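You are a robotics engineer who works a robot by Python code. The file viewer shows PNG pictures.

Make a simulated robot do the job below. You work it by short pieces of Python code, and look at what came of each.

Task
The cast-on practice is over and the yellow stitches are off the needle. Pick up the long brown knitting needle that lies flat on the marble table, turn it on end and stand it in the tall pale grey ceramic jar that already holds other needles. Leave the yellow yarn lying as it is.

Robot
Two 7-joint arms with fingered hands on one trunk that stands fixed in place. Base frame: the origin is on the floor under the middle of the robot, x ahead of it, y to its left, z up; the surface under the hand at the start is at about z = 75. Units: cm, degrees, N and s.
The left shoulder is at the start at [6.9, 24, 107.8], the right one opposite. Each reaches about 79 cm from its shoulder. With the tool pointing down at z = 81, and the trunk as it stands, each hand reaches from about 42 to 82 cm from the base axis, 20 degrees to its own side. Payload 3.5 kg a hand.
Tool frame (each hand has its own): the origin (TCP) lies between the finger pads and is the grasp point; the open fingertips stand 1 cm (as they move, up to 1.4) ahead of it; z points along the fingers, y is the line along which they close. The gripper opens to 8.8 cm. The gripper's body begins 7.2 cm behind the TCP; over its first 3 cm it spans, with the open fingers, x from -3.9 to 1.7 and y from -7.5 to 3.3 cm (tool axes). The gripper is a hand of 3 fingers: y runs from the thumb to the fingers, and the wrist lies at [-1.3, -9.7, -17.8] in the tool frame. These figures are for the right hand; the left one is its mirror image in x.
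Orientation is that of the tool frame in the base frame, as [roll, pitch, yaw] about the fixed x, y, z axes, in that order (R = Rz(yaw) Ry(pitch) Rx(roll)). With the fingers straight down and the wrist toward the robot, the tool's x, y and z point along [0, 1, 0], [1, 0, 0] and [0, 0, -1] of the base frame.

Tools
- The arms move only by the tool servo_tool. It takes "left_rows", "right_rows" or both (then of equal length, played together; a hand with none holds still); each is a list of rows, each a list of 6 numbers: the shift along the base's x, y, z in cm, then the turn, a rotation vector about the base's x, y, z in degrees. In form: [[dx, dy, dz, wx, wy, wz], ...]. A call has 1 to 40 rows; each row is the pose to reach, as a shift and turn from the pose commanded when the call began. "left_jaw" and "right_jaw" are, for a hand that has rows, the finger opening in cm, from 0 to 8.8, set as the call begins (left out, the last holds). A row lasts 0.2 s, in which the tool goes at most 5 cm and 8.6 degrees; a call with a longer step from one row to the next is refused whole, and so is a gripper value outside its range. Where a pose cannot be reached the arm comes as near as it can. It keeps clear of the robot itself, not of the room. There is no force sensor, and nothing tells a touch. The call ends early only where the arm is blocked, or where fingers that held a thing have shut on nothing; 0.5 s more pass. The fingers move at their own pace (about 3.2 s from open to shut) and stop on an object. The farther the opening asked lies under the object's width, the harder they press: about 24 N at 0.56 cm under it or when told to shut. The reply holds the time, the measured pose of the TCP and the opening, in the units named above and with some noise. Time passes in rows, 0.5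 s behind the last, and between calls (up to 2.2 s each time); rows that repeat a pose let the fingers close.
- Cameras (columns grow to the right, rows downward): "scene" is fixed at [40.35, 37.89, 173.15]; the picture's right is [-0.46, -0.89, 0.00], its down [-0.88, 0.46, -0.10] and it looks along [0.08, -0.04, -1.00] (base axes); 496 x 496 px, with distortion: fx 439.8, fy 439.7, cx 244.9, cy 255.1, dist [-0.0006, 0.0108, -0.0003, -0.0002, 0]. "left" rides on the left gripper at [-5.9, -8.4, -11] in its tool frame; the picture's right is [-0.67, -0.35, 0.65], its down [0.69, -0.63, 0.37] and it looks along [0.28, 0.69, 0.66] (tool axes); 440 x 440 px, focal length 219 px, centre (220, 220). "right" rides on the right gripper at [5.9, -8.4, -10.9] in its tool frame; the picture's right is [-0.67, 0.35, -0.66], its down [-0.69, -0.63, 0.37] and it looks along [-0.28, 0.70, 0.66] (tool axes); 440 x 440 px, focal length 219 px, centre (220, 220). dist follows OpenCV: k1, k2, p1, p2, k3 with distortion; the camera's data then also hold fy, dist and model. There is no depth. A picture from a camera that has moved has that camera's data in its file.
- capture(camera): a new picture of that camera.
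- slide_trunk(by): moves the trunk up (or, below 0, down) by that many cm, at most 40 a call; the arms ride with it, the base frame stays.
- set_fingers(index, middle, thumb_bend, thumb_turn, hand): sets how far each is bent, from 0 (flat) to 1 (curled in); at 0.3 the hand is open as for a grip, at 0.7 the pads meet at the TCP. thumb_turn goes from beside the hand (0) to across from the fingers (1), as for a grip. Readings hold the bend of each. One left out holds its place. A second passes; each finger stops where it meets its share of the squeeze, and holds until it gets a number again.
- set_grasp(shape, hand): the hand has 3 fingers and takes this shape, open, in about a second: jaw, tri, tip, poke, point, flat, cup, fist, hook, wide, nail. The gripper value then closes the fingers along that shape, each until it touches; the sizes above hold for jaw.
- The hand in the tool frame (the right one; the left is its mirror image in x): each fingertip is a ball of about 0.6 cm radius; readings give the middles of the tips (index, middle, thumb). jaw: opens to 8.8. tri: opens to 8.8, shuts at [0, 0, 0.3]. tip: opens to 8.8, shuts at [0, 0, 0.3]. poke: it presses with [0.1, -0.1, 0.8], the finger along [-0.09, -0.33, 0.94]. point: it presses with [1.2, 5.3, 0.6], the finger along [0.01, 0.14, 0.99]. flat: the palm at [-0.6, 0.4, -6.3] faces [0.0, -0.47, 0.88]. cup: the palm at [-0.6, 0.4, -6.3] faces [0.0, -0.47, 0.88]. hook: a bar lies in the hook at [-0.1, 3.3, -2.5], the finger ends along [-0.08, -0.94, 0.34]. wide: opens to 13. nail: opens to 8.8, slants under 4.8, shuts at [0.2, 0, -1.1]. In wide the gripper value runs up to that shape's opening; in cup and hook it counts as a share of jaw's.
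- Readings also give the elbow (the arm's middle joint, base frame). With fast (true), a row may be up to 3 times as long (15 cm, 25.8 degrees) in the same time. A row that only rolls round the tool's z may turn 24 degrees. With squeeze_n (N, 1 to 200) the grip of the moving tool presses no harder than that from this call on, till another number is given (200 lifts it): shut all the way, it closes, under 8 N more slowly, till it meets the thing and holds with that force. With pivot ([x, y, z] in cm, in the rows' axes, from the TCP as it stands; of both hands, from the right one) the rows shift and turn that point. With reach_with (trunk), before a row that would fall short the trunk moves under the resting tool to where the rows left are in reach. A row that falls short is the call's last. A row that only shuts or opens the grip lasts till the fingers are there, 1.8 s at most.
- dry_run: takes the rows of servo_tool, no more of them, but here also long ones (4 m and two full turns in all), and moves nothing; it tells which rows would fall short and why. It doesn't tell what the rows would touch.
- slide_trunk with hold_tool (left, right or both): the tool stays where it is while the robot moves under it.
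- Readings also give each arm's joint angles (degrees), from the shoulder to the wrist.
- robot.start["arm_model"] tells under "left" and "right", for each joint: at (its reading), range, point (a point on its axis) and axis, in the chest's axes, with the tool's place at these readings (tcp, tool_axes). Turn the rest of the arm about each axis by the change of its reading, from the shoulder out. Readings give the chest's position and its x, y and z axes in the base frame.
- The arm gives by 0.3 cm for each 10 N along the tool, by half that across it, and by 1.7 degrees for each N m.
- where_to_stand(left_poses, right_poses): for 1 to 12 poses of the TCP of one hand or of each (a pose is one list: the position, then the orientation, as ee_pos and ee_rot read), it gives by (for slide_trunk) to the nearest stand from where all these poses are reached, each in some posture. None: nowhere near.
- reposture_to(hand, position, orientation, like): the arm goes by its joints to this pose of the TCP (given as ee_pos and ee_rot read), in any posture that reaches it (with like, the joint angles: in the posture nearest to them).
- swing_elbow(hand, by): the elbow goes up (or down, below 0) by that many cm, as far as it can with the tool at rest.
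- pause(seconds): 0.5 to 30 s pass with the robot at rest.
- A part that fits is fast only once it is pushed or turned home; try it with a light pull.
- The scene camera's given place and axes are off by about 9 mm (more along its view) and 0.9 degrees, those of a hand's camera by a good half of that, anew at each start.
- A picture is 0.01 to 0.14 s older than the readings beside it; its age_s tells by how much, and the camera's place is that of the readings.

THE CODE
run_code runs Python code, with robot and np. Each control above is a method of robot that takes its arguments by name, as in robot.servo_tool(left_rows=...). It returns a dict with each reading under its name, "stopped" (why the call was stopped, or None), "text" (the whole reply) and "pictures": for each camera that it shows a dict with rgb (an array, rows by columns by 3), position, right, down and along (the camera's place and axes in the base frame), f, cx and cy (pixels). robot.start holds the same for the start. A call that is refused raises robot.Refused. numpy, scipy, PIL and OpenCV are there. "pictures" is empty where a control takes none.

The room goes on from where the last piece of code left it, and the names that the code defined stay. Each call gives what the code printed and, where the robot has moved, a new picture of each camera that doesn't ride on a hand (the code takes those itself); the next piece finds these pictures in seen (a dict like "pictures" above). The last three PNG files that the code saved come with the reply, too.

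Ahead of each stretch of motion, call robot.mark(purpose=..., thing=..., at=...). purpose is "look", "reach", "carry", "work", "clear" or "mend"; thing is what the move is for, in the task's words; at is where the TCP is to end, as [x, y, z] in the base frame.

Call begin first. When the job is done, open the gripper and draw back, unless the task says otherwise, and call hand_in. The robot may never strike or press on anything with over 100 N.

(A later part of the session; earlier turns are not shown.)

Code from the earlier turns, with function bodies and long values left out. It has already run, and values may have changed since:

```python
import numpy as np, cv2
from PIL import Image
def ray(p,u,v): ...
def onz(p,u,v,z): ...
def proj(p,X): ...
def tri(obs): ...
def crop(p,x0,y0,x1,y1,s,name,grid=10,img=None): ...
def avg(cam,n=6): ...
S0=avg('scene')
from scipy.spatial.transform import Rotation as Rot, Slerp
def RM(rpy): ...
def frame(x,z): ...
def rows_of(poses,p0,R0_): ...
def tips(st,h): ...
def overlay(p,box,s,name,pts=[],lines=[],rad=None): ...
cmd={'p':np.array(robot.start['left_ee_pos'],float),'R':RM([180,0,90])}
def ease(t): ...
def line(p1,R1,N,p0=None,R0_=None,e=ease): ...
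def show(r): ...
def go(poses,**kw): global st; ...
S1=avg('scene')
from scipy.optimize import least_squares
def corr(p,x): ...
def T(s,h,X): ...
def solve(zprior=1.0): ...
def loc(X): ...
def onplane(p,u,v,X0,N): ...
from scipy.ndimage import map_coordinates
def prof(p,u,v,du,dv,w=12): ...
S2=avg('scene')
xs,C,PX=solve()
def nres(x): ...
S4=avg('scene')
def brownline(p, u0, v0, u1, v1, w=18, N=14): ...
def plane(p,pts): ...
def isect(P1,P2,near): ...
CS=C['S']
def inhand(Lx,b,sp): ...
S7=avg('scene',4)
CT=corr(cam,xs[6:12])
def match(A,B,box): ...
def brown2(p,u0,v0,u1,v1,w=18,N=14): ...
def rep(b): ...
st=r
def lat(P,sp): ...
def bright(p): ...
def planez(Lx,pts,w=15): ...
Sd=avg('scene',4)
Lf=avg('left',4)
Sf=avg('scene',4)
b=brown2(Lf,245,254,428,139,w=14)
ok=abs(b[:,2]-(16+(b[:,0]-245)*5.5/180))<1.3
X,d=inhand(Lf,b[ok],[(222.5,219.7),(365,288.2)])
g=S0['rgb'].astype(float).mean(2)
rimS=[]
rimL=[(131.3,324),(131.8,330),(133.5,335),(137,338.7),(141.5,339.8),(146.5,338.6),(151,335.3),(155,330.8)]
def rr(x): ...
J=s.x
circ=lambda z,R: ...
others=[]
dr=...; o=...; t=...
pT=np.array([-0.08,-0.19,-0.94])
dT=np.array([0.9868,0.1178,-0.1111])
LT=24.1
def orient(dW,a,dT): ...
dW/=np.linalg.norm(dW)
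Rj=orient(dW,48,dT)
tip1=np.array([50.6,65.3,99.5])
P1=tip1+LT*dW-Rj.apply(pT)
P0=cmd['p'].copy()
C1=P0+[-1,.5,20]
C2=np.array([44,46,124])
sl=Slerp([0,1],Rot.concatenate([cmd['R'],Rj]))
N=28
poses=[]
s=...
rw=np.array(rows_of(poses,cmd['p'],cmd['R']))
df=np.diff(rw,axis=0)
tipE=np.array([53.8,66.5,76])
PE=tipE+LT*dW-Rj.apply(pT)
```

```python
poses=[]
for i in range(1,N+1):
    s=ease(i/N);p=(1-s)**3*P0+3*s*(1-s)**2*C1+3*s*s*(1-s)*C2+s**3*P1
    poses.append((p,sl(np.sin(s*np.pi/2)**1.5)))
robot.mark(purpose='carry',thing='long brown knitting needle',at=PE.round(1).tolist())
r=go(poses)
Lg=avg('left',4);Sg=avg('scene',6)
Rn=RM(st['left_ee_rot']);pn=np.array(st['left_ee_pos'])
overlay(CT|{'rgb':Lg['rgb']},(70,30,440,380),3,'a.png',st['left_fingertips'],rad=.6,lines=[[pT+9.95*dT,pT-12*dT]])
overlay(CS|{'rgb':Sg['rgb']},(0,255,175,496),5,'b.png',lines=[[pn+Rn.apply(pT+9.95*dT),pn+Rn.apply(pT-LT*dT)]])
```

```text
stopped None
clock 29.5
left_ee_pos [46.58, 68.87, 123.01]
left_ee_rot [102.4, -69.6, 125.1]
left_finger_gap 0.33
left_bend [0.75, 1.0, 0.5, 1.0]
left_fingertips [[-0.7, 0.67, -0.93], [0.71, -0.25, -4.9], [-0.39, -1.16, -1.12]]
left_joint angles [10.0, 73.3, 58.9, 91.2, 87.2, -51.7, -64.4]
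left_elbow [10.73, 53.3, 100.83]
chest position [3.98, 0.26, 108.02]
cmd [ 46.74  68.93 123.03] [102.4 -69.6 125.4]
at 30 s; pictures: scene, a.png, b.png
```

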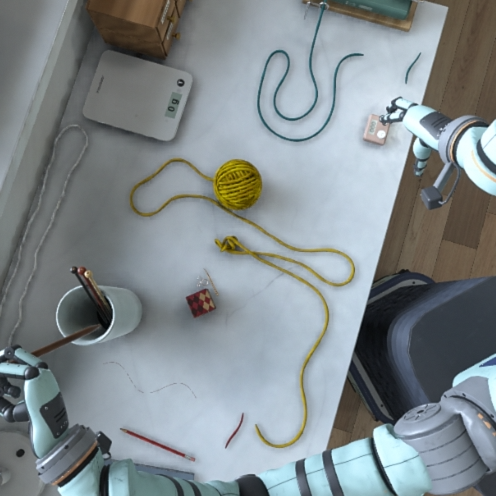

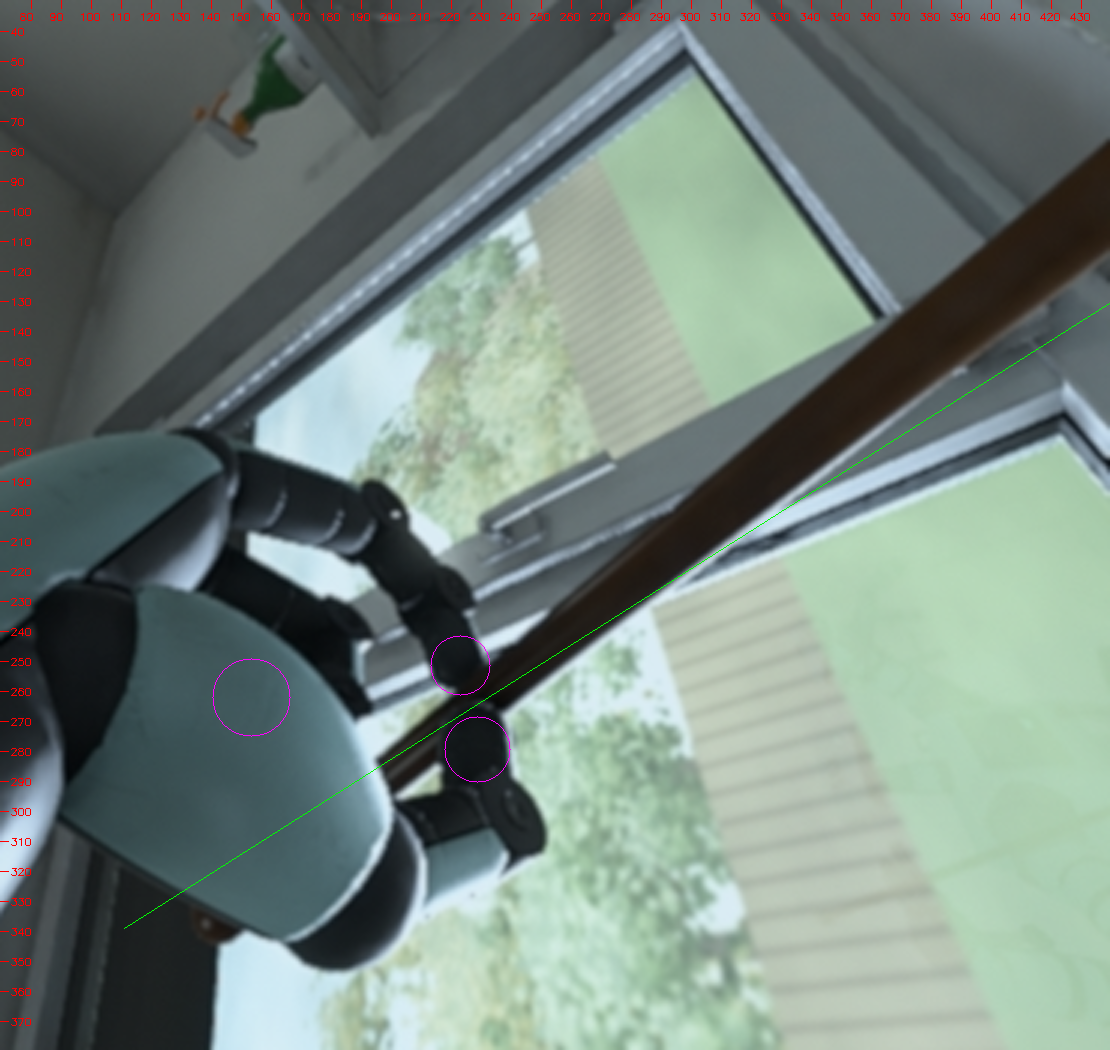

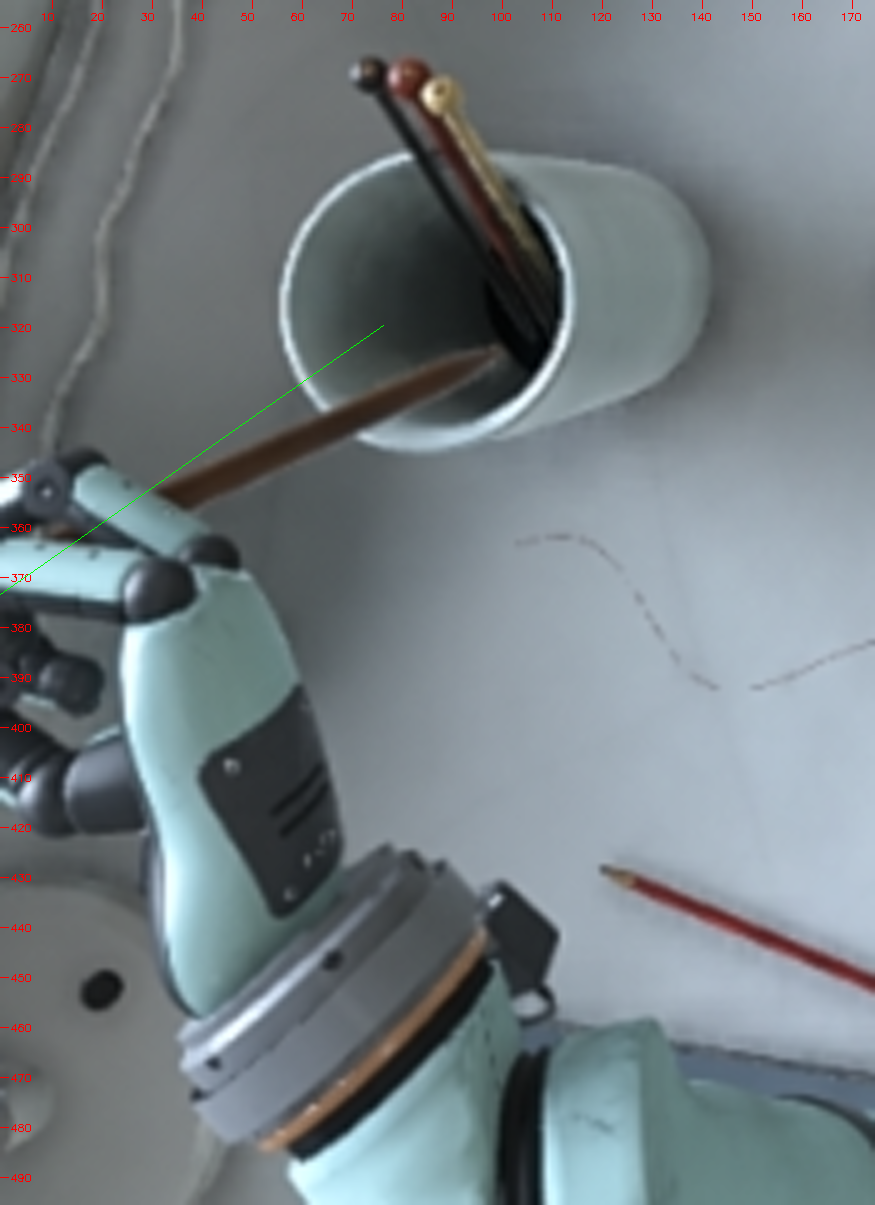

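```python
b=brown2(Lg,255,246,428,103,w=20);print(b.round(1))
crop(Sg,20,290,120,370,10,'a.png',img=bright(Sg))
def fitneedle(b,sp,tipuv,knobuv=None):
    Rn=RM(st['left_ee_rot']);pn=np.array(st['left_ee_pos']);f=np.array(st['left_fingertips'])
    def get(x):
        P=np.array([0,x[0],x[1]]);D=np.array([1,x[2],x[3]]);D/=np.linalg.norm(D);return P,D
    def res(x):
        P,D=get(x);r=[(x[0]+.18)/.15,(x[1]+.85)/.15,(x[4]-24.3)/.5]
        for u,v in b[:,:2]:
            o,d=ray(CT,u,v);N=np.cross(d,D);r.append((P-o)@N/np.linalg.norm(N)/.06)
        Pw=pn+Rn.apply(P);Dw=Rn.apply(D)
        for u,v in sp:
            o,d=ray(CS,u,v);N=np.cross(d,Dw);r.append((Pw-o)@N/np.linalg.norm(N)/.2)
        if tipuv: r+=list((proj(CS,Pw-x[4]*Dw)-tipuv)/1.2)
        if knobuv: r+=list((proj(CT,P+(34.05-x[4])*D)-knobuv)/2)
        return np.array(r)
    s=least_squares(res,[-.18,-.85,.1,0,24.3]);P,D=get(s.x)
    print(s.x.round(3),s.fun.round(1));print('tip',(pn+Rn.apply(P-s.x[4]*D)).round(2),'dir',Rn.apply(D).round(3))
    return P,D,s.x[4]
bs=[prof(Sg,u,v,.42,.9,7)[:2] for u,v in [(42,352),(50,348.5),(58,344.7)]];print(bs)
pT,dT,LT=fitneedle(b[[4,5,6,7,8,9,10]],bs,(100.5,324),(142,334))
```

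```text
[[253.3 244.   14.8]
 [267.6 234.1  13.2]
 [277.9 219.5  24.2]
 [292.9 210.5  20. ]
 [307.  200.6  18.8]
 [320.5 189.7  19.8]
 [334.  179.   20.5]
 [347.5 168.2  21.5]
 [361.  157.4  22.5]
 [374.5 146.7  23.8]
 [387.9 135.8  24. ]
 [401.5 125.1  25.2]
 [415.  114.4  26.5]
 [428.4 103.5  26.8]]
[(np.float64(41.5275), np.float64(350.9875)), (np.float64(49.475), np.float64(347.375)), (np.float64(57.5275), np.float64(343.6875))]
[-0.05  -0.674  0.116  0.062 24.883] [ 0.9  1.2  1.2 -0.1 -0.1  0.   0.   0.   0.1  0.  -0.7 -0.6 -0.4 -0.1
 -0.5 -0.6  0.2]
tip [47.97 62.06 99.06] dir [-0.076  0.255  0.964]
at 30 s; pictures: a.png
```

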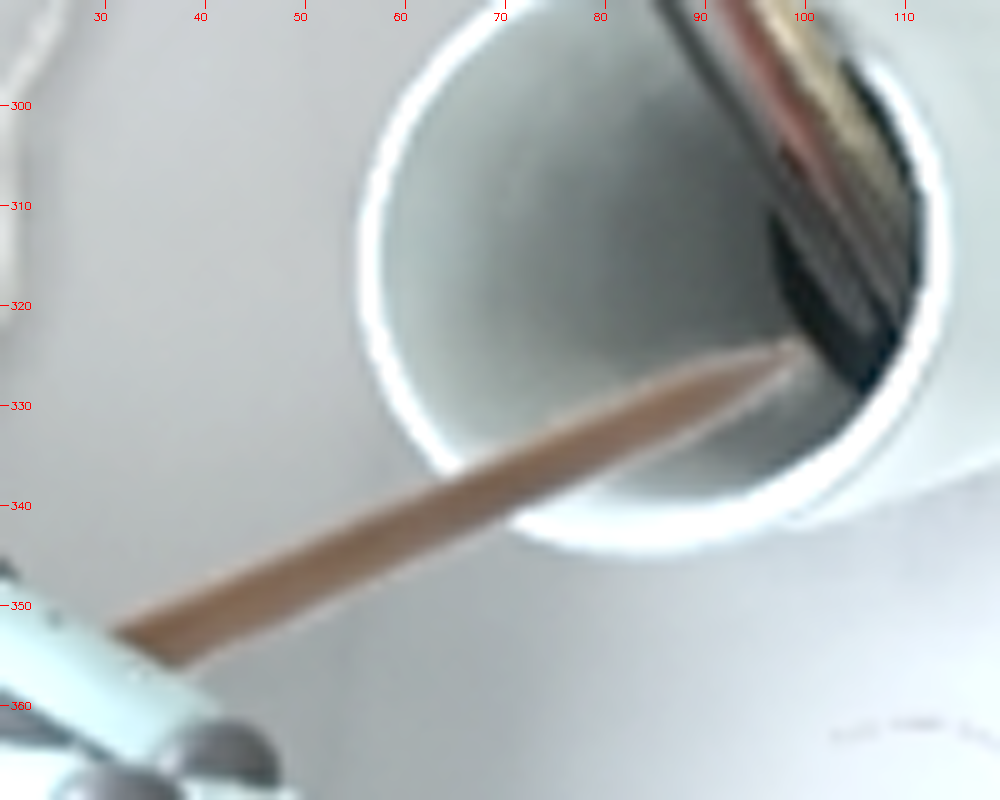

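```python
def tipposes(tp,Rs): 
    off=np.array(st['left_ee_pos'])-cmd['p']
    return [(np.array(t)-R.apply(pT-LT*dT)-off,R) for t,R in zip(tp,Rs)]
t0=np.array(st['left_ee_pos'])+cmd['R'].apply(pT-LT*dT)
Rj=orient(dW,48,dT);sl=Slerp([0,1],Rot.concatenate([cmd['R'],Rj]))
t1=np.array([52.6,66.8,91.5]);c1=np.array([52.0,66.9,99.0])
N=10;tp=[];Rs=[]
for i in range(1,N+1):
    s=ease(i/N);tp.append((1-s)**2*t0+2*s*(1-s)*c1+s*s*t1);Rs.append(sl(np.sin(s*np.pi/2)))
print(np.round(tp,1))
poses=tipposes(tp,Rs)
robot.mark(purpose='carry',thing='long brown knitting needle',at=(tipE-Rj.apply(pT-LT*dT)).round(1).tolist())
r=go(poses)
Lh=avg('left',4);Sh=avg('scene',6)
Rn=RM(st['left_ee_rot']);pn=np.array(st['left_ee_pos'])
overlay(CT|{'rgb':Lh['rgb']},(70,30,440,380),3,'a.png',st['left_fingertips'],rad=.6,lines=[[pT+9.2*dT,pT-12*dT]])
overlay(CS|{'rgb':bright(Sh)},(0,255,155,400),7,'b.png',lines=[[pn+Rn.apply(pT+9.2*dT),pn+Rn.apply(pT-LT*dT)]])
```

```text
[[48.2 62.3 99. ]
 [48.8 63.  99. ]
 [49.6 63.9 98.7]
 [50.4 64.9 98.1]
 [51.2 65.7 97.1]
 [51.8 66.3 95.9]
 [52.2 66.6 94.4]
 [52.4 66.8 93. ]
 [52.6 66.8 91.9]
 [52.6 66.8 91.5]]
stopped None
clock 31.8
left_ee_pos [48.33, 70.38, 115.74]
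left_ee_rot [75.0, -69.7, 153.3]
left_finger_gap 0.34
left_bend [0.75, 1.0, 0.5, 1.0]
left_fingertips [[-0.7, 0.67, -0.93], [0.71, -0.25, -4.9], [-0.39, -1.16, -1.12]]
left_joint angles [13.8, 58.4, 54.0, 92.6, 85.4, -37.9, -89.5]
left_elbow [11.83, 50.78, 93.25]
chest position [3.96, 0.24, 108.29]
cmd [ 48.46  70.47 115.82] [ 74.5 -69.5 153.8]
at 32 s; pictures: scene, a.png, b.png
```

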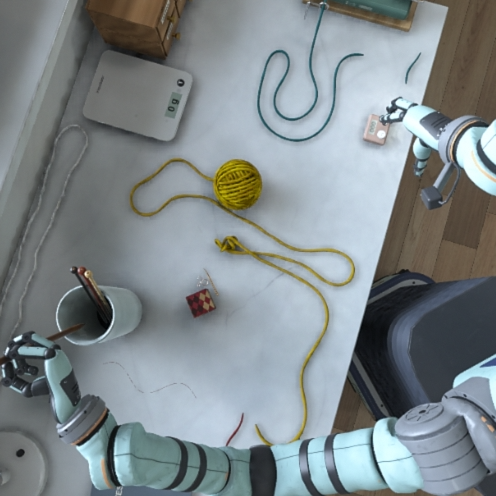

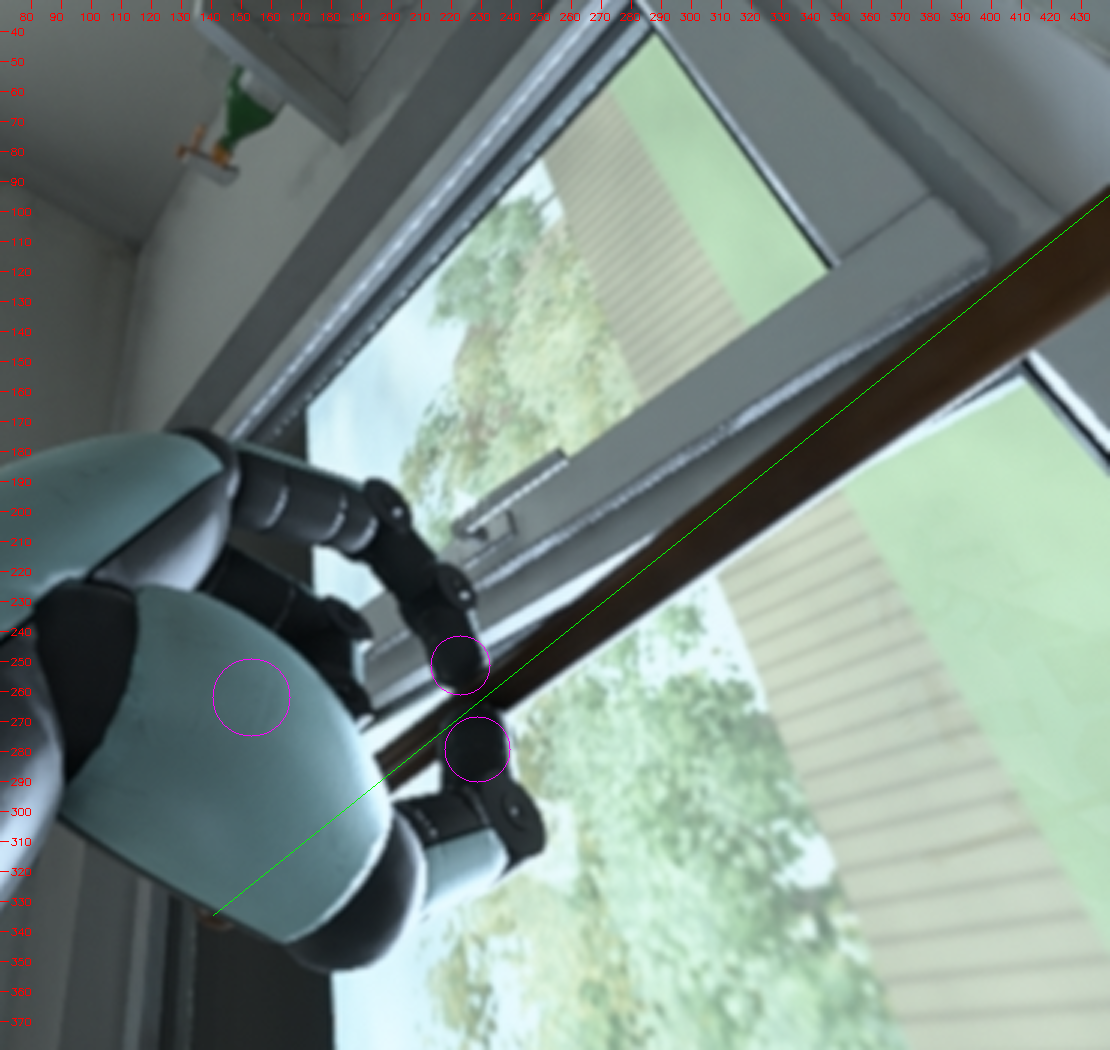

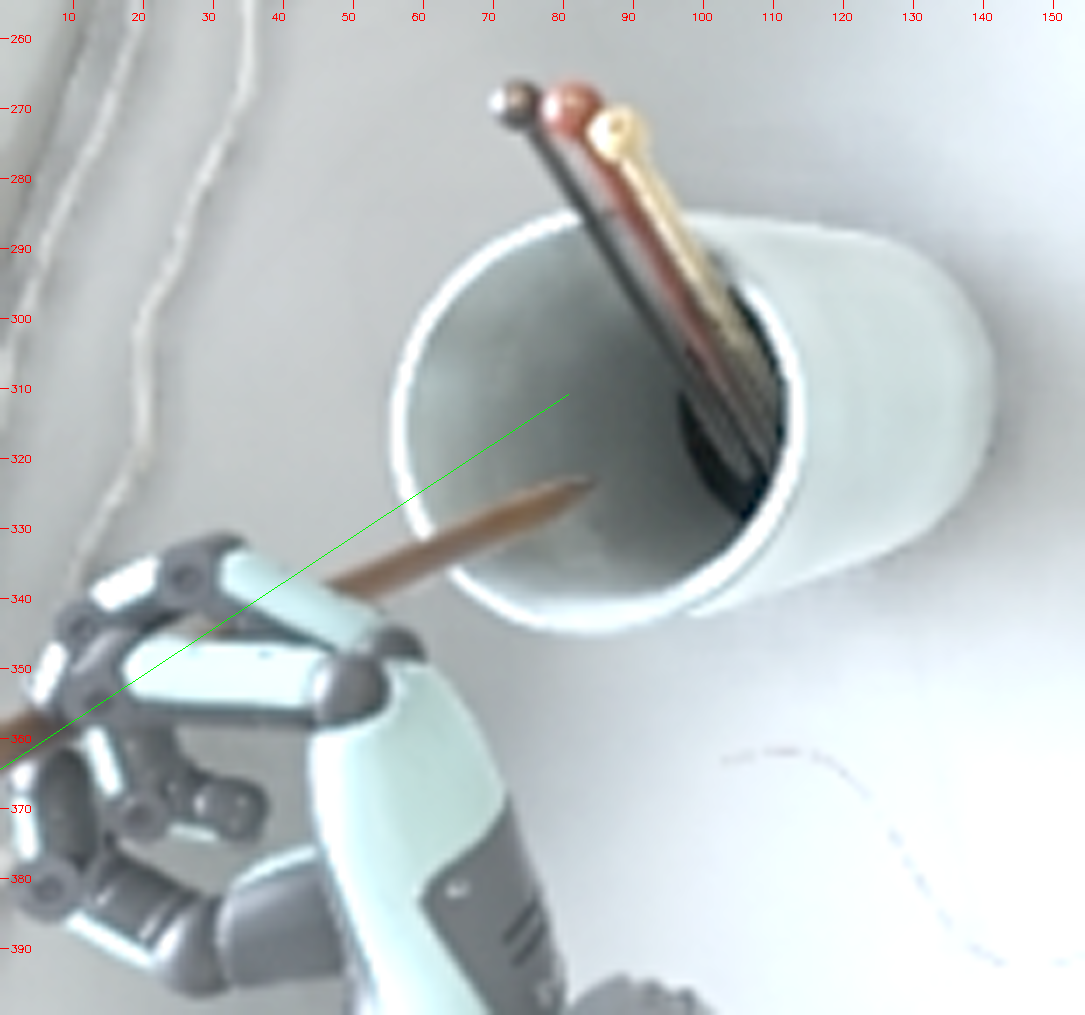

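```python
b=brown2(Lh,255,247,428,116,w=18);print(b.round(1))
bs=[prof(Sh,u,v,.42,.9,6)[:2] for u,v in [(53,337.3),(56,336)]]+[(2,360.3)];print(bs)
ok=abs(b[:,2]-(15.5+(b[:,0]-255)*12/173))<1.6
pT,dT,LT=fitneedle(b[ok],bs,(85,323.3))
print(st['text'])
```

```text
[[253.7 245.3  15.2]
 [267.3 235.6  15.8]
 [280.7 225.7  17. ]
 [294.2 215.8  18. ]
 [307.5 205.7  19. ]
 [320.9 195.7  19.8]
 [334.4 185.9  20.5]
 [347.9 176.1  21.5]
 [361.3 166.2  22.5]
 [373.  154.   29.2]
 [387.2 145.   28.5]
 [401.1 135.8  28. ]
 [415.4 127.1  27. ]
 [428.9 117.2  28. ]]
[(np.float64(53.0), np.float64(337.3)), (np.float64(56.0), np.float64(336.0)), (2, 360.3)]
[-0.053 -0.713  0.197  0.114 24.471] [ 0.8  0.9  0.3 -0.1  0.2  0.1  0.1 -0.1 -0.2 -0.1 -0.1 -0.1  0.2  0.2
 -0.5 -0.4 -1.3 -0.5 -0.3]
tip [50.2  67.11 91.46] dir [-0.097  0.113  0.989]
clock: 31.8
left_ee_pos: [48.33, 70.38, 115.74]
left_ee_rot: [75.0, -69.7, 153.3]
left_finger_gap: 0.34
left_shape: nail
left_bend: [0.75, 1.0, 0.5, 1.0]
left_fingertips: [[-0.7, 0.67, -0.93], [0.71, -0.25, -4.9], [-0.39, -1.16, -1.12]]
left_joint angles: [13.8, 58.4, 54.0, 92.6, 85.4, -37.9, -89.5]
left_elbow: [11.83, 50.78, 93.25]
right_ee_pos: [49.66, 5.85, 106.34]
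right_ee_rot: [-179.9, 0.1, 90.0]
right_finger_gap: 8.77
right_shape: jaw
right_bend: [0.3, 0.3, 0.3, 0.97]
right_fingertips: [[0.55, 4.92, 0.23], [-0.96, 5.0, 0.28], [0.05, -5.02, 0.19]]
right_joint angles: [134.6, 36.3, -87.8, 97.4, -122.9, 96.0, -117.8]
right_elbow: [34.73, -23.62, 127.21]
left joints allow a turn about the tool's z of: [330.0, -360.0]
trunk travel left (down, up): [-16.3, 29.1]
chest position: [3.96, 0.24, 108.29]
chest axes: [[0.9746, -0.0005, -0.2241], [0.0, 1.0, -0.0021], [0.2241, 0.0021, 0.9746]]
at 32 s; pictures: none, as the robot has not moved
```

```python
AM=robot.start['arm_model']['left']
def fk(q,s=None):
    s=s or st;R=np.eye(3);t=np.zeros(3);pts=[]
    for i in range(7):
        p=np.array(AM['point'][i]);pts.append(R@p+t)
        Q=Rot.from_rotvec(np.array(AM['axis'][i])*(q[i]-AM['at'][i]),degrees=True).as_matrix()
        t=t+R@(p-Q@p);R=R@Q
    A=np.array(s['chest axes']).T;c=np.array(s['chest position'])
    return c+A@(R@AM['tcp']+t),Rot.from_matrix(A@R@np.array(AM['tool_axes']).T),[c+A@p for p in pts]
def track(q,poses):
    q=np.array(q,float)
    for p,R in poses:
        for it in range(3):
            e=lambda q:(lambda f:np.r_[p-f[0],(R*f[1].inv()).as_rotvec(degrees=True)])(fk(q))
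            e0=e(q);Jm=np.array([(e0-e(q+np.eye(7)[i]*.01))/.01 for i in range(7)]).T;q+=np.linalg.pinv(Jm)@e0
    return q
q=track([10.0,73.3,58.9,91.2,87.2,-51.7,-64.4],poses);print('test',q.round(1),fk(q)[2][3].round(1))
t0=np.array(st['left_ee_pos'])+cmd['R'].apply(pT-LT*dT)
tipE=np.array([53.1,66.6,75.9]);c1=np.array([52.8,67.0,88.5])
N=12;tp=[(1-s)**2*t0+2*s*(1-s)*c1+s*s*tipE for s in [ease(i/N) for i in range(1,N+1)]]
pd=tipposes(tp,[cmd['R']]*N)
q=track(st['left_joint angles'],pd);print(q.round(1),[p.round(1) for p in fk(q)[2]])
def swivel(q):
    P=fk(q)[2];S_,E,W=P[1],P[3],P[5];u=(W-S_)/np.linalg.norm(W-S_);c=S_+u*((E-S_)@u);v=E-c;dn=np.array([0,0,-1.])+u*u[2];dn/=np.linalg.norm(dn)
    return np.degrees(np.arccos(v@dn/np.linalg.norm(v))).round(1),(c+dn*np.linalg.norm(v))[2].round(1)
print(swivel([10.0,73.3,58.9,91.2,87.2,-51.7,-64.4]),swivel(st['left_joint angles']),swivel(q))
print(pd[-1][0],[ (pd[-1][0]+cmd['R'].apply(x)).round(1) for x in ([-5.9,-8.4,-11],[-1.3,-3,-1.9],[-1.5,-4.5,-4.5],[-1.7,0,-7.2],[-1.7,-5,-9],[-2,3,-5])])
```

```text
test [ 14.2  58.6  53.1  91.2  86.1 -36.8 -91.3] [11.9 50.7 93.6]
[  18.7   38.7   51.1   85.1  103.2  -34.8 -130. ] [array([  7.5,  17.3, 107.5]), array([  8.2,  24.1, 107.5]), array([  9.4,  29.6, 100.4]), array([13.9, 44. , 85.5]), array([20. , 51.2, 87.4]), array([32.6, 62.9, 96.5]), array([37.7, 64.1, 98. ])]
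(np.float64(35.1), np.float64(97.7)) (np.float64(29.7), np.float64(91.0)) (np.float64(19.1), np.float64(84.6))
[ 51.25973369  69.94077452 100.25055851] [array([40.1, 66.1, 90.9]), array([48.4, 70.2, 97.8]), array([45.7, 69.2, 96.9]), array([47.1, 64.2, 98. ]), array([42.5, 66.1, 96.1]), array([50.7, 63.9, 98.9])]
at 32 s; pictures: none, as the robot has not moved
```

```python
robot.mark(purpose='carry',thing='long brown knitting needle',at=pd[-1][0].round(1).tolist())
r=go(pd)
Li=avg('left',4);Si=avg('scene',6)
Rn=RM(st['left_ee_rot']);pn=np.array(st['left_ee_pos'])
overlay(CT|{'rgb':Li['rgb']},(70,0,440,440),2,'a.png',st['left_fingertips'],rad=.6,lines=[[pT+9.5*dT,pT-12*dT]])
overlay(CS|{'rgb':bright(Si)},(0,255,155,400),7,'b.png',lines=[[pn+Rn.apply(pT+9.5*dT),pn+Rn.apply(pT-LT*dT)]])
```

```text
stopped None
clock 34.5
left_ee_pos [51.28, 69.83, 100.35]
left_ee_rot [74.7, -69.7, 153.5]
left_finger_gap 0.34
left_bend [0.75, 1.0, 0.5, 1.0]
left_fingertips [[-0.7, 0.67, -0.93], [0.71, -0.25, -4.9], [-0.39, -1.16, -1.12]]
left_joint angles [17.2, 39.2, 50.6, 86.8, 102.3, -33.6, -128.0]
left_elbow [13.33, 44.29, 85.5]
chest position [3.97, 0.21, 108.29]
cmd [ 51.26  69.94 100.25] [ 74.5 -69.5 153.8]
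at 35 s; pictures: scene, a.png, b.png
```

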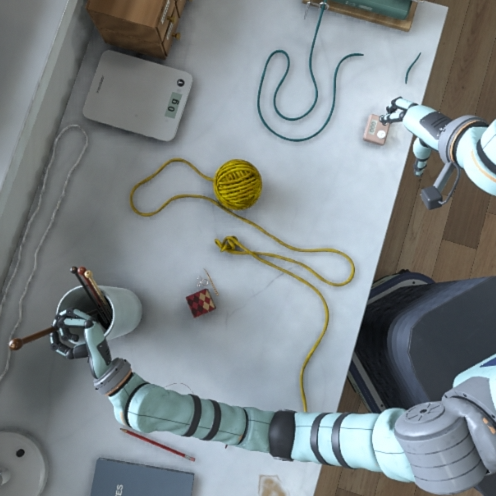

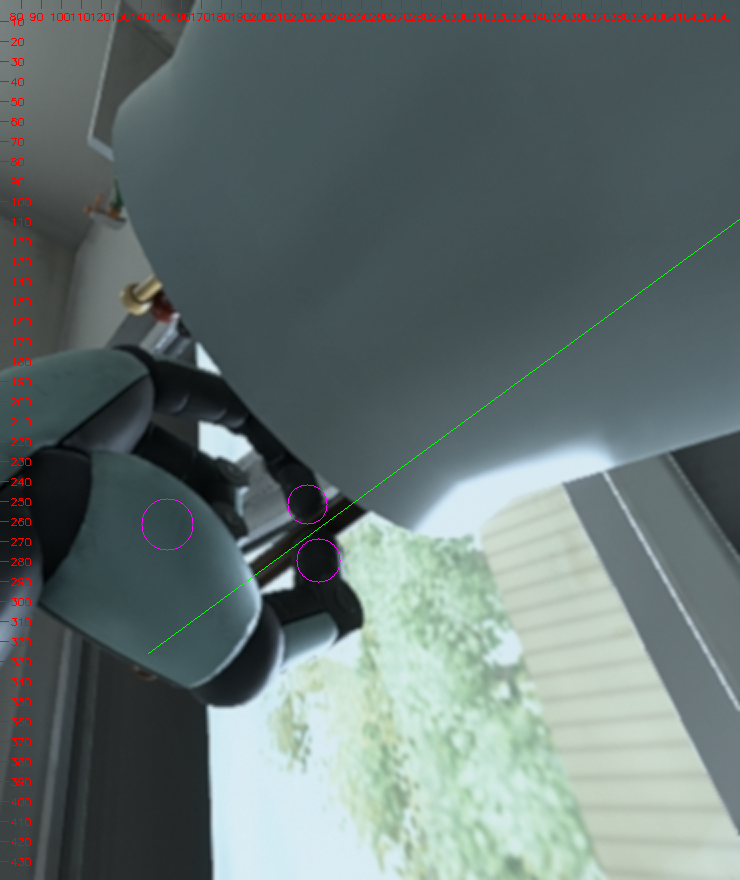

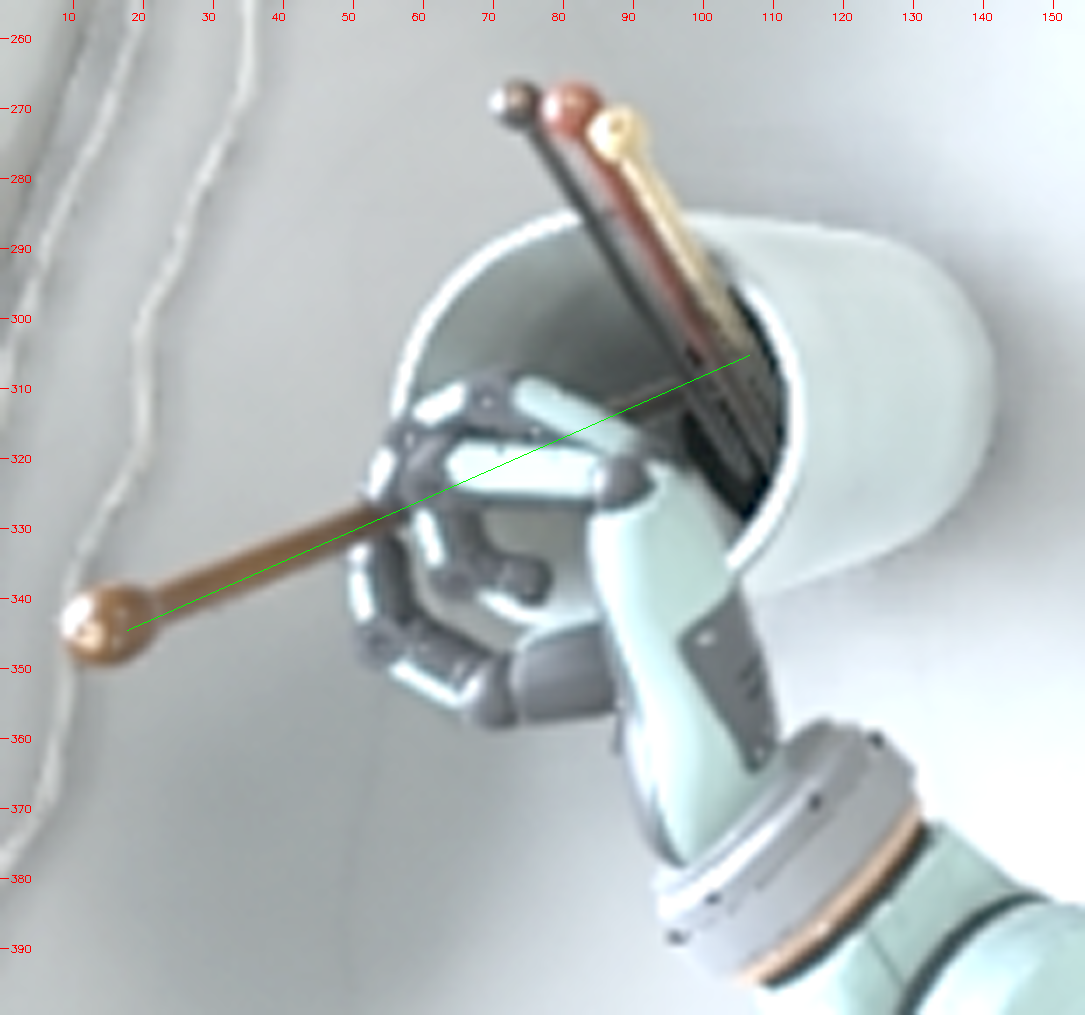

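```python
robot.mark(purpose='clear',thing='long brown knitting needle',at=cmd['p'].round(1).tolist())
r=go([(cmd['p'],cmd['R'])],left_jaw=3.6)
Sj=avg('scene',4)
crop(Sj,0,255,155,400,7,'b.png',img=bright(Sj))
```

```text
stopped None
clock 35.9
left_ee_pos [51.25, 69.83, 100.33]
left_ee_rot [75.0, -69.7, 153.3]
left_finger_gap 3.46
left_bend [0.62, 0.94, 0.42, 1.0]
left_fingertips [[-0.09, 2.43, -0.98], [0.66, -0.43, -4.02], [-0.1, -2.36, -1.09]]
left_joint angles [17.1, 39.3, 50.6, 86.9, 102.3, -33.6, -127.7]
left_elbow [13.17, 44.05, 85.57]
chest position [3.97, 0.22, 108.28]
cmd [ 51.26  69.94 100.25] [ 74.5 -69.5 153.8]
at 36 s; pictures: scene, b.png
```

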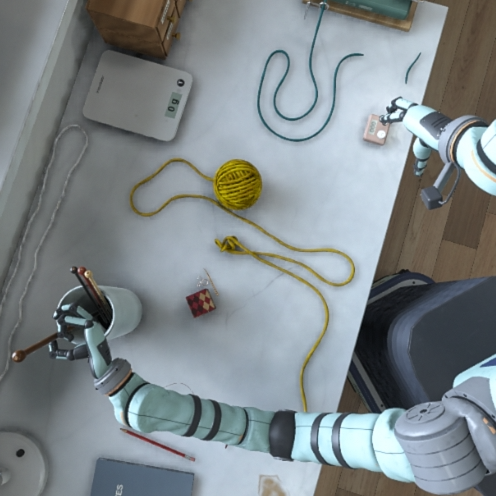

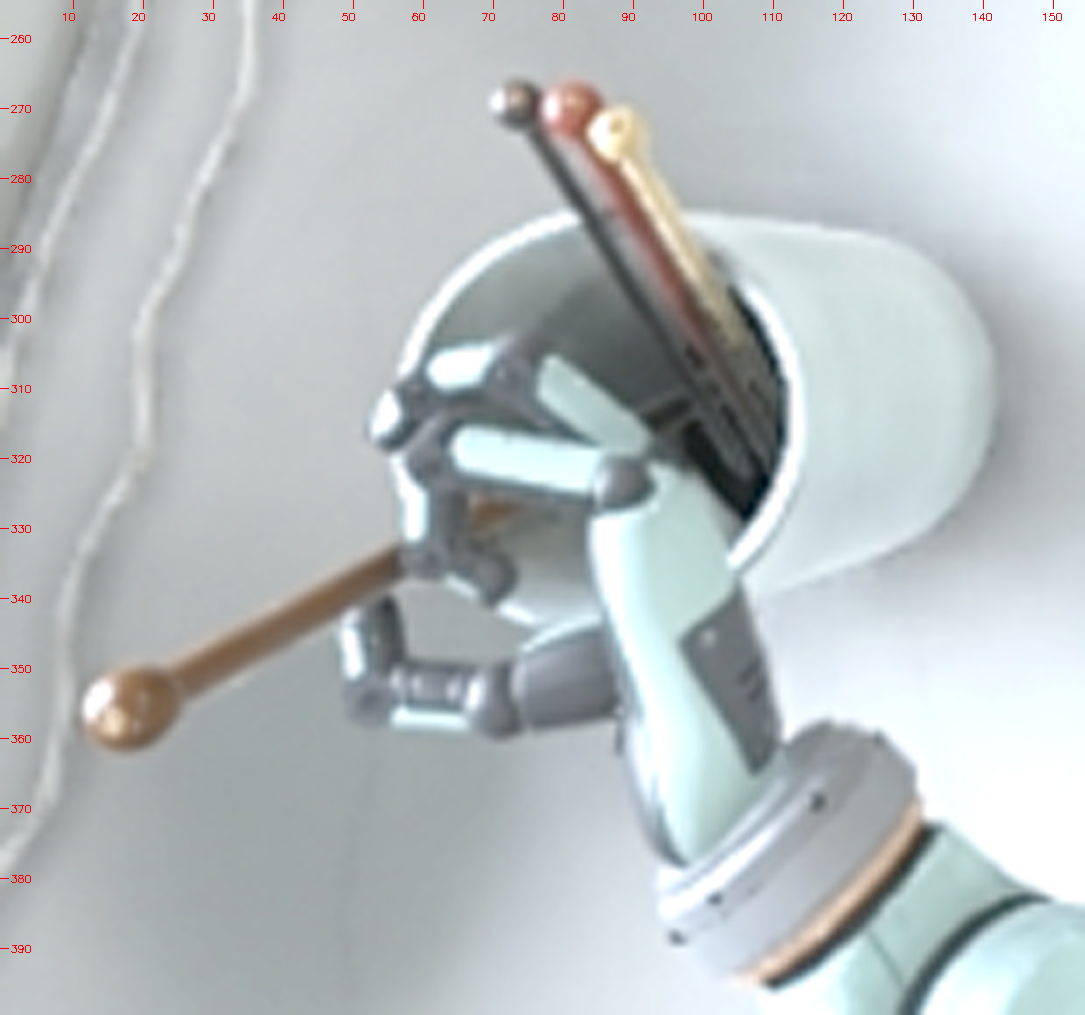

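```python
p0=cmd['p'].copy();back=np.array([-.70,-.71,0]);c1=p0+6.5*back+[0,0,1.5];p1=p0+12*back+[0,0,11]
N=11;pr=[((1-s)**2*p0+2*s*(1-s)*c1+s*s*p1,cmd['R']) for s in [ease(i/N) for i in range(1,N+1)]]
el=[fk(track(st['left_joint angles'],pr[:k]))[2][3].round(1) for k in (3,5,7,11)];print(el)
assert min(e[2] for e in el)>83
robot.mark(purpose='clear',thing='long brown knitting needle',at=p1.round(1).tolist())
r=go(pr,left_jaw=8.0)
Sk=avg('scene',4);Lk=avg('left',3)
crop(Sk,0,255,155,410,7,'b.png',img=bright(Sk))
crop(Lk,0,0,440,440,2,'a.png',grid=20)
```

```text
[array([11.4, 44.1, 85.1]), array([ 8.3, 44.6, 85.2]), array([ 6.7, 44.9, 85.6]), array([ 6.7, 45.7, 86.4])]
stopped None
clock 38.5
left_ee_pos [42.8, 61.15, 111.28]
left_ee_rot [75.4, -69.8, 152.9]
left_finger_gap 7.95
left_bend [0.33, 0.93, 0.33, 0.98]
left_fingertips [[-0.03, 4.59, 0.34], [0.66, -0.43, -4.02], [0.05, -4.58, 0.21]]
left_joint angles [5.8, 40.8, 58.9, 121.0, 71.1, -44.3, -72.6]
left_elbow [7.19, 45.32, 86.13]
chest position [3.99, 0.15, 108.01]
cmd [ 42.86  61.42 111.25] [ 74.5 -69.5 153.8]
at 39 s; pictures: scene, b.png, a.png
```

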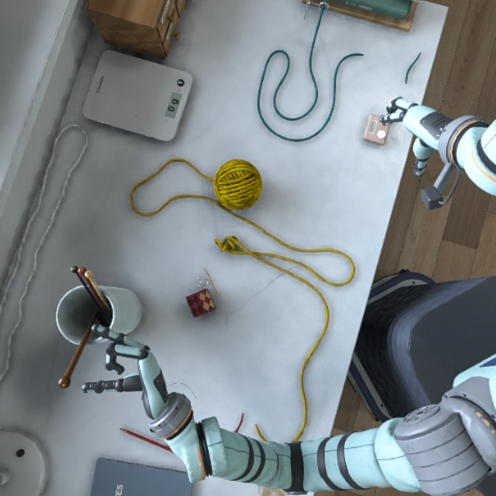

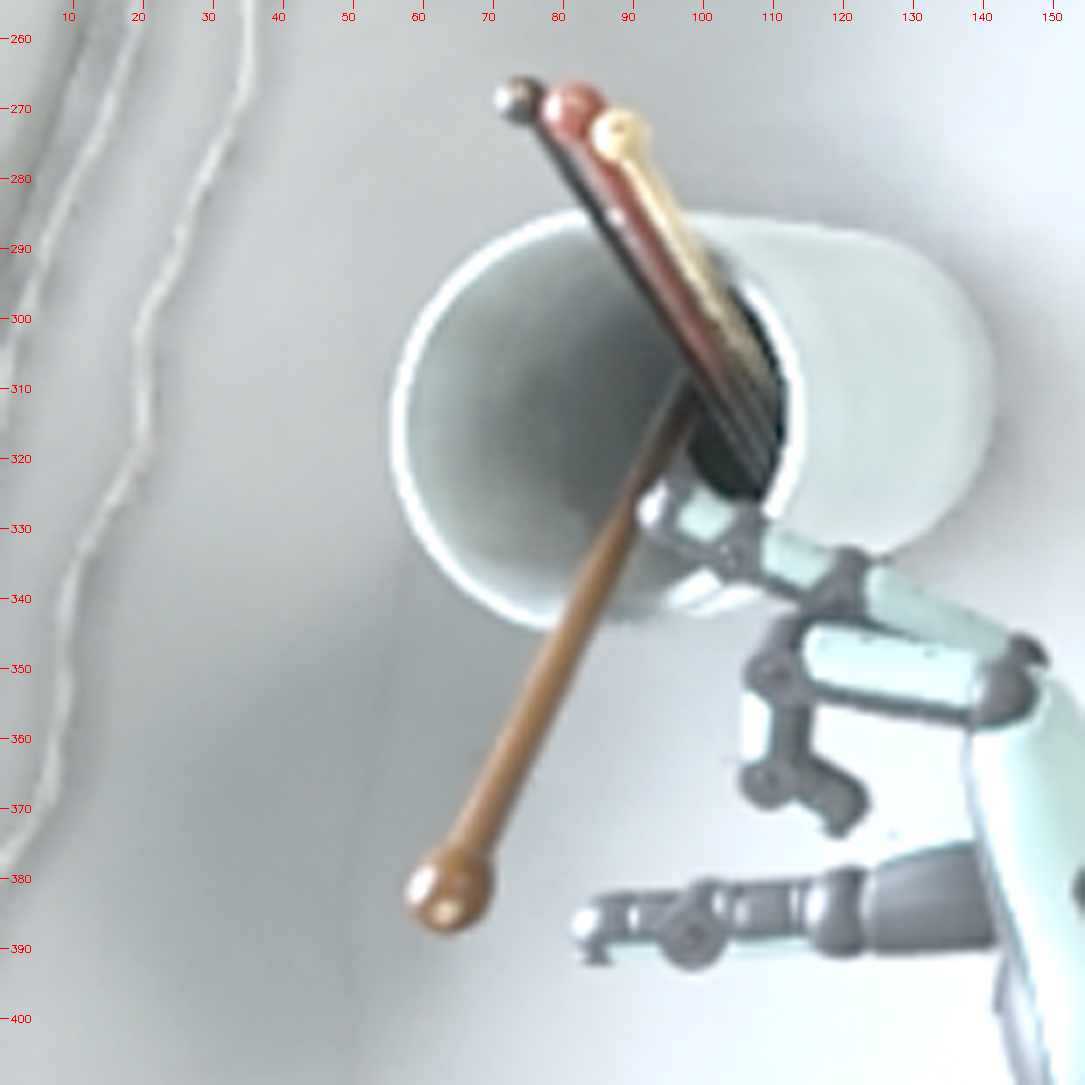

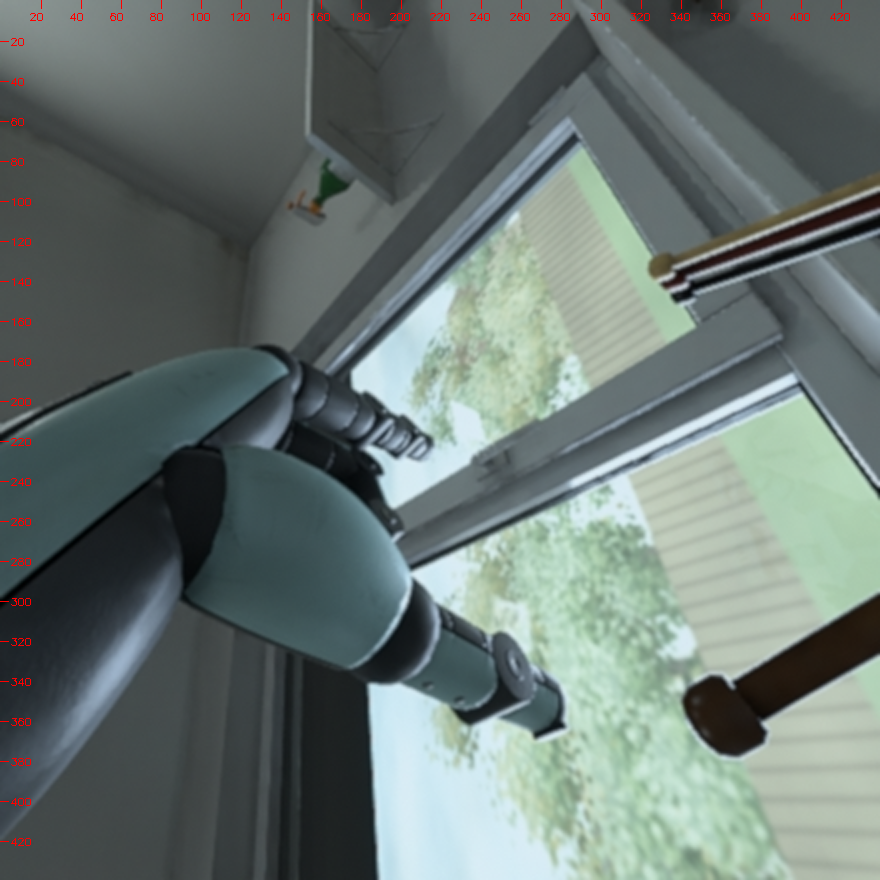

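```python
kn=tri([(CS,64,381.5),(corr(Lk,xs[6:12]),362.5,357.5)]);print('knob',kn)
rimx=onz(CS,80.5,343,95.05);dd=(kn[0]-rimx)/np.linalg.norm(kn[0]-rimx);print('tip',kn[0]-34.1*dd,'lean',np.degrees(np.arccos(dd[2])))
p1=cmd['p']+[-1.5,-8,6]
robot.mark(purpose='clear',thing='long brown knitting needle',at=p1.round(1).tolist())
r=go(line(p1,cmd['R'],7))
Sl=avg('scene',6)
crop(Sl,0,255,155,410,7,'b.png',img=bright(Sl))
Image.fromarray(np.hstack([S0['rgb'],Sl['rgb'],(S0['rgb']//2+Sl['rgb']//2)])).resize((2232,744),Image.LANCZOS).save('a.png')
```

```text
knob (array([ 42.07506405,  67.98595294, 107.13505981]), [0.06, 0.06])
tip [54.8780958  67.95032559 75.52982118] lean 22.052556718465233
stopped None
clock 40.3
left_ee_pos [41.38, 53.18, 117.26]
left_ee_rot [75.4, -69.8, 152.9]
left_finger_gap 7.95
left_bend [0.33, 0.93, 0.33, 0.98]
left_fingertips [[-0.03, 4.59, 0.34], [0.66, -0.43, -4.02], [0.05, -4.58, 0.21]]
left_joint angles [11.3, 45.5, 58.6, 136.8, 61.3, -63.6, -45.0]
left_elbow [10.25, 46.93, 87.87]
chest position [3.99, 0.13, 108.06]
cmd [ 41.36  53.42 117.25] [ 74.5 -69.5 153.8]
at 40 s; pictures: scene, b.png
```

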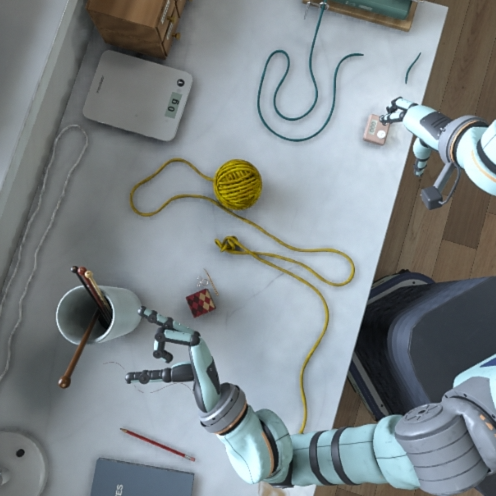

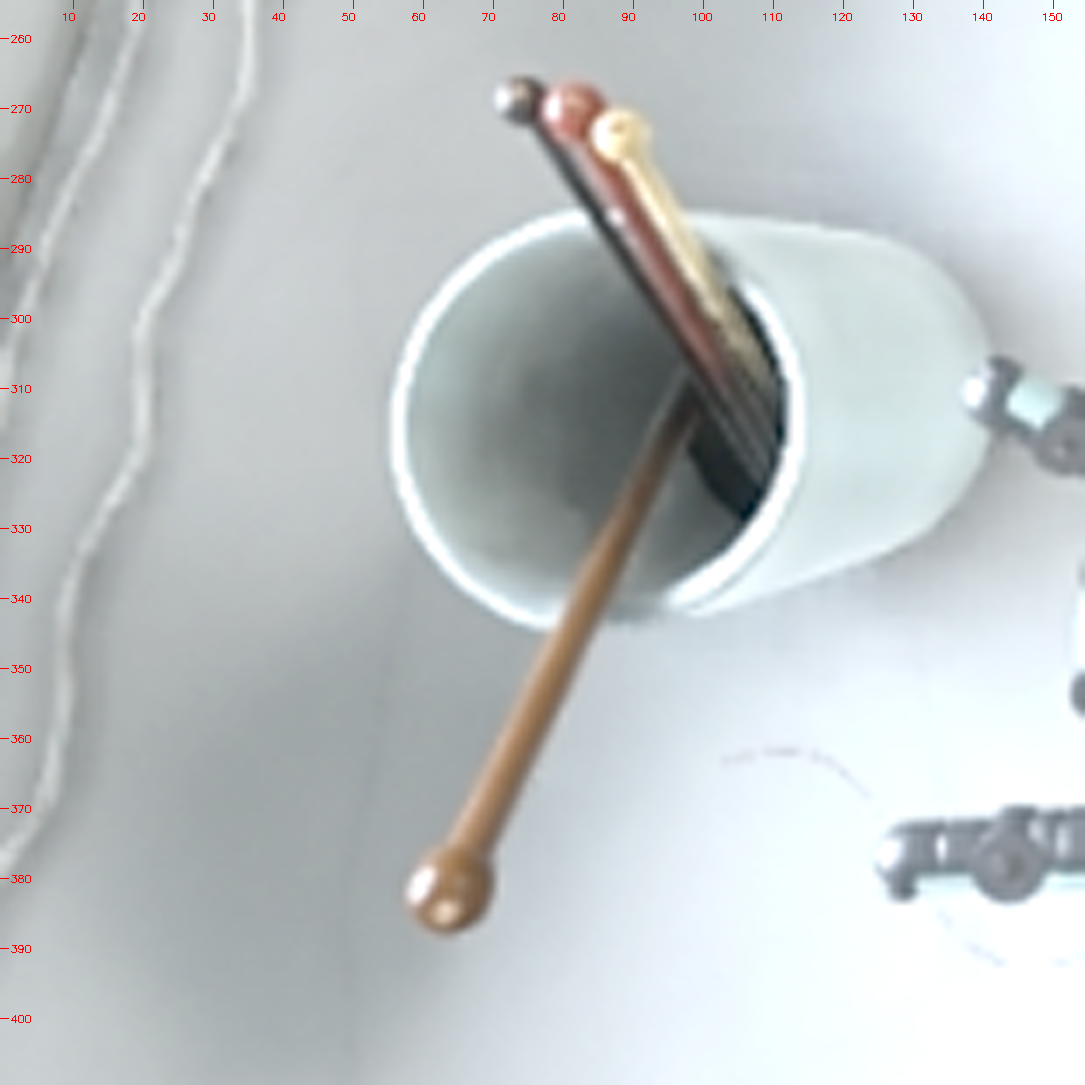

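Request:
hand_in()

```text
Handed in.
```

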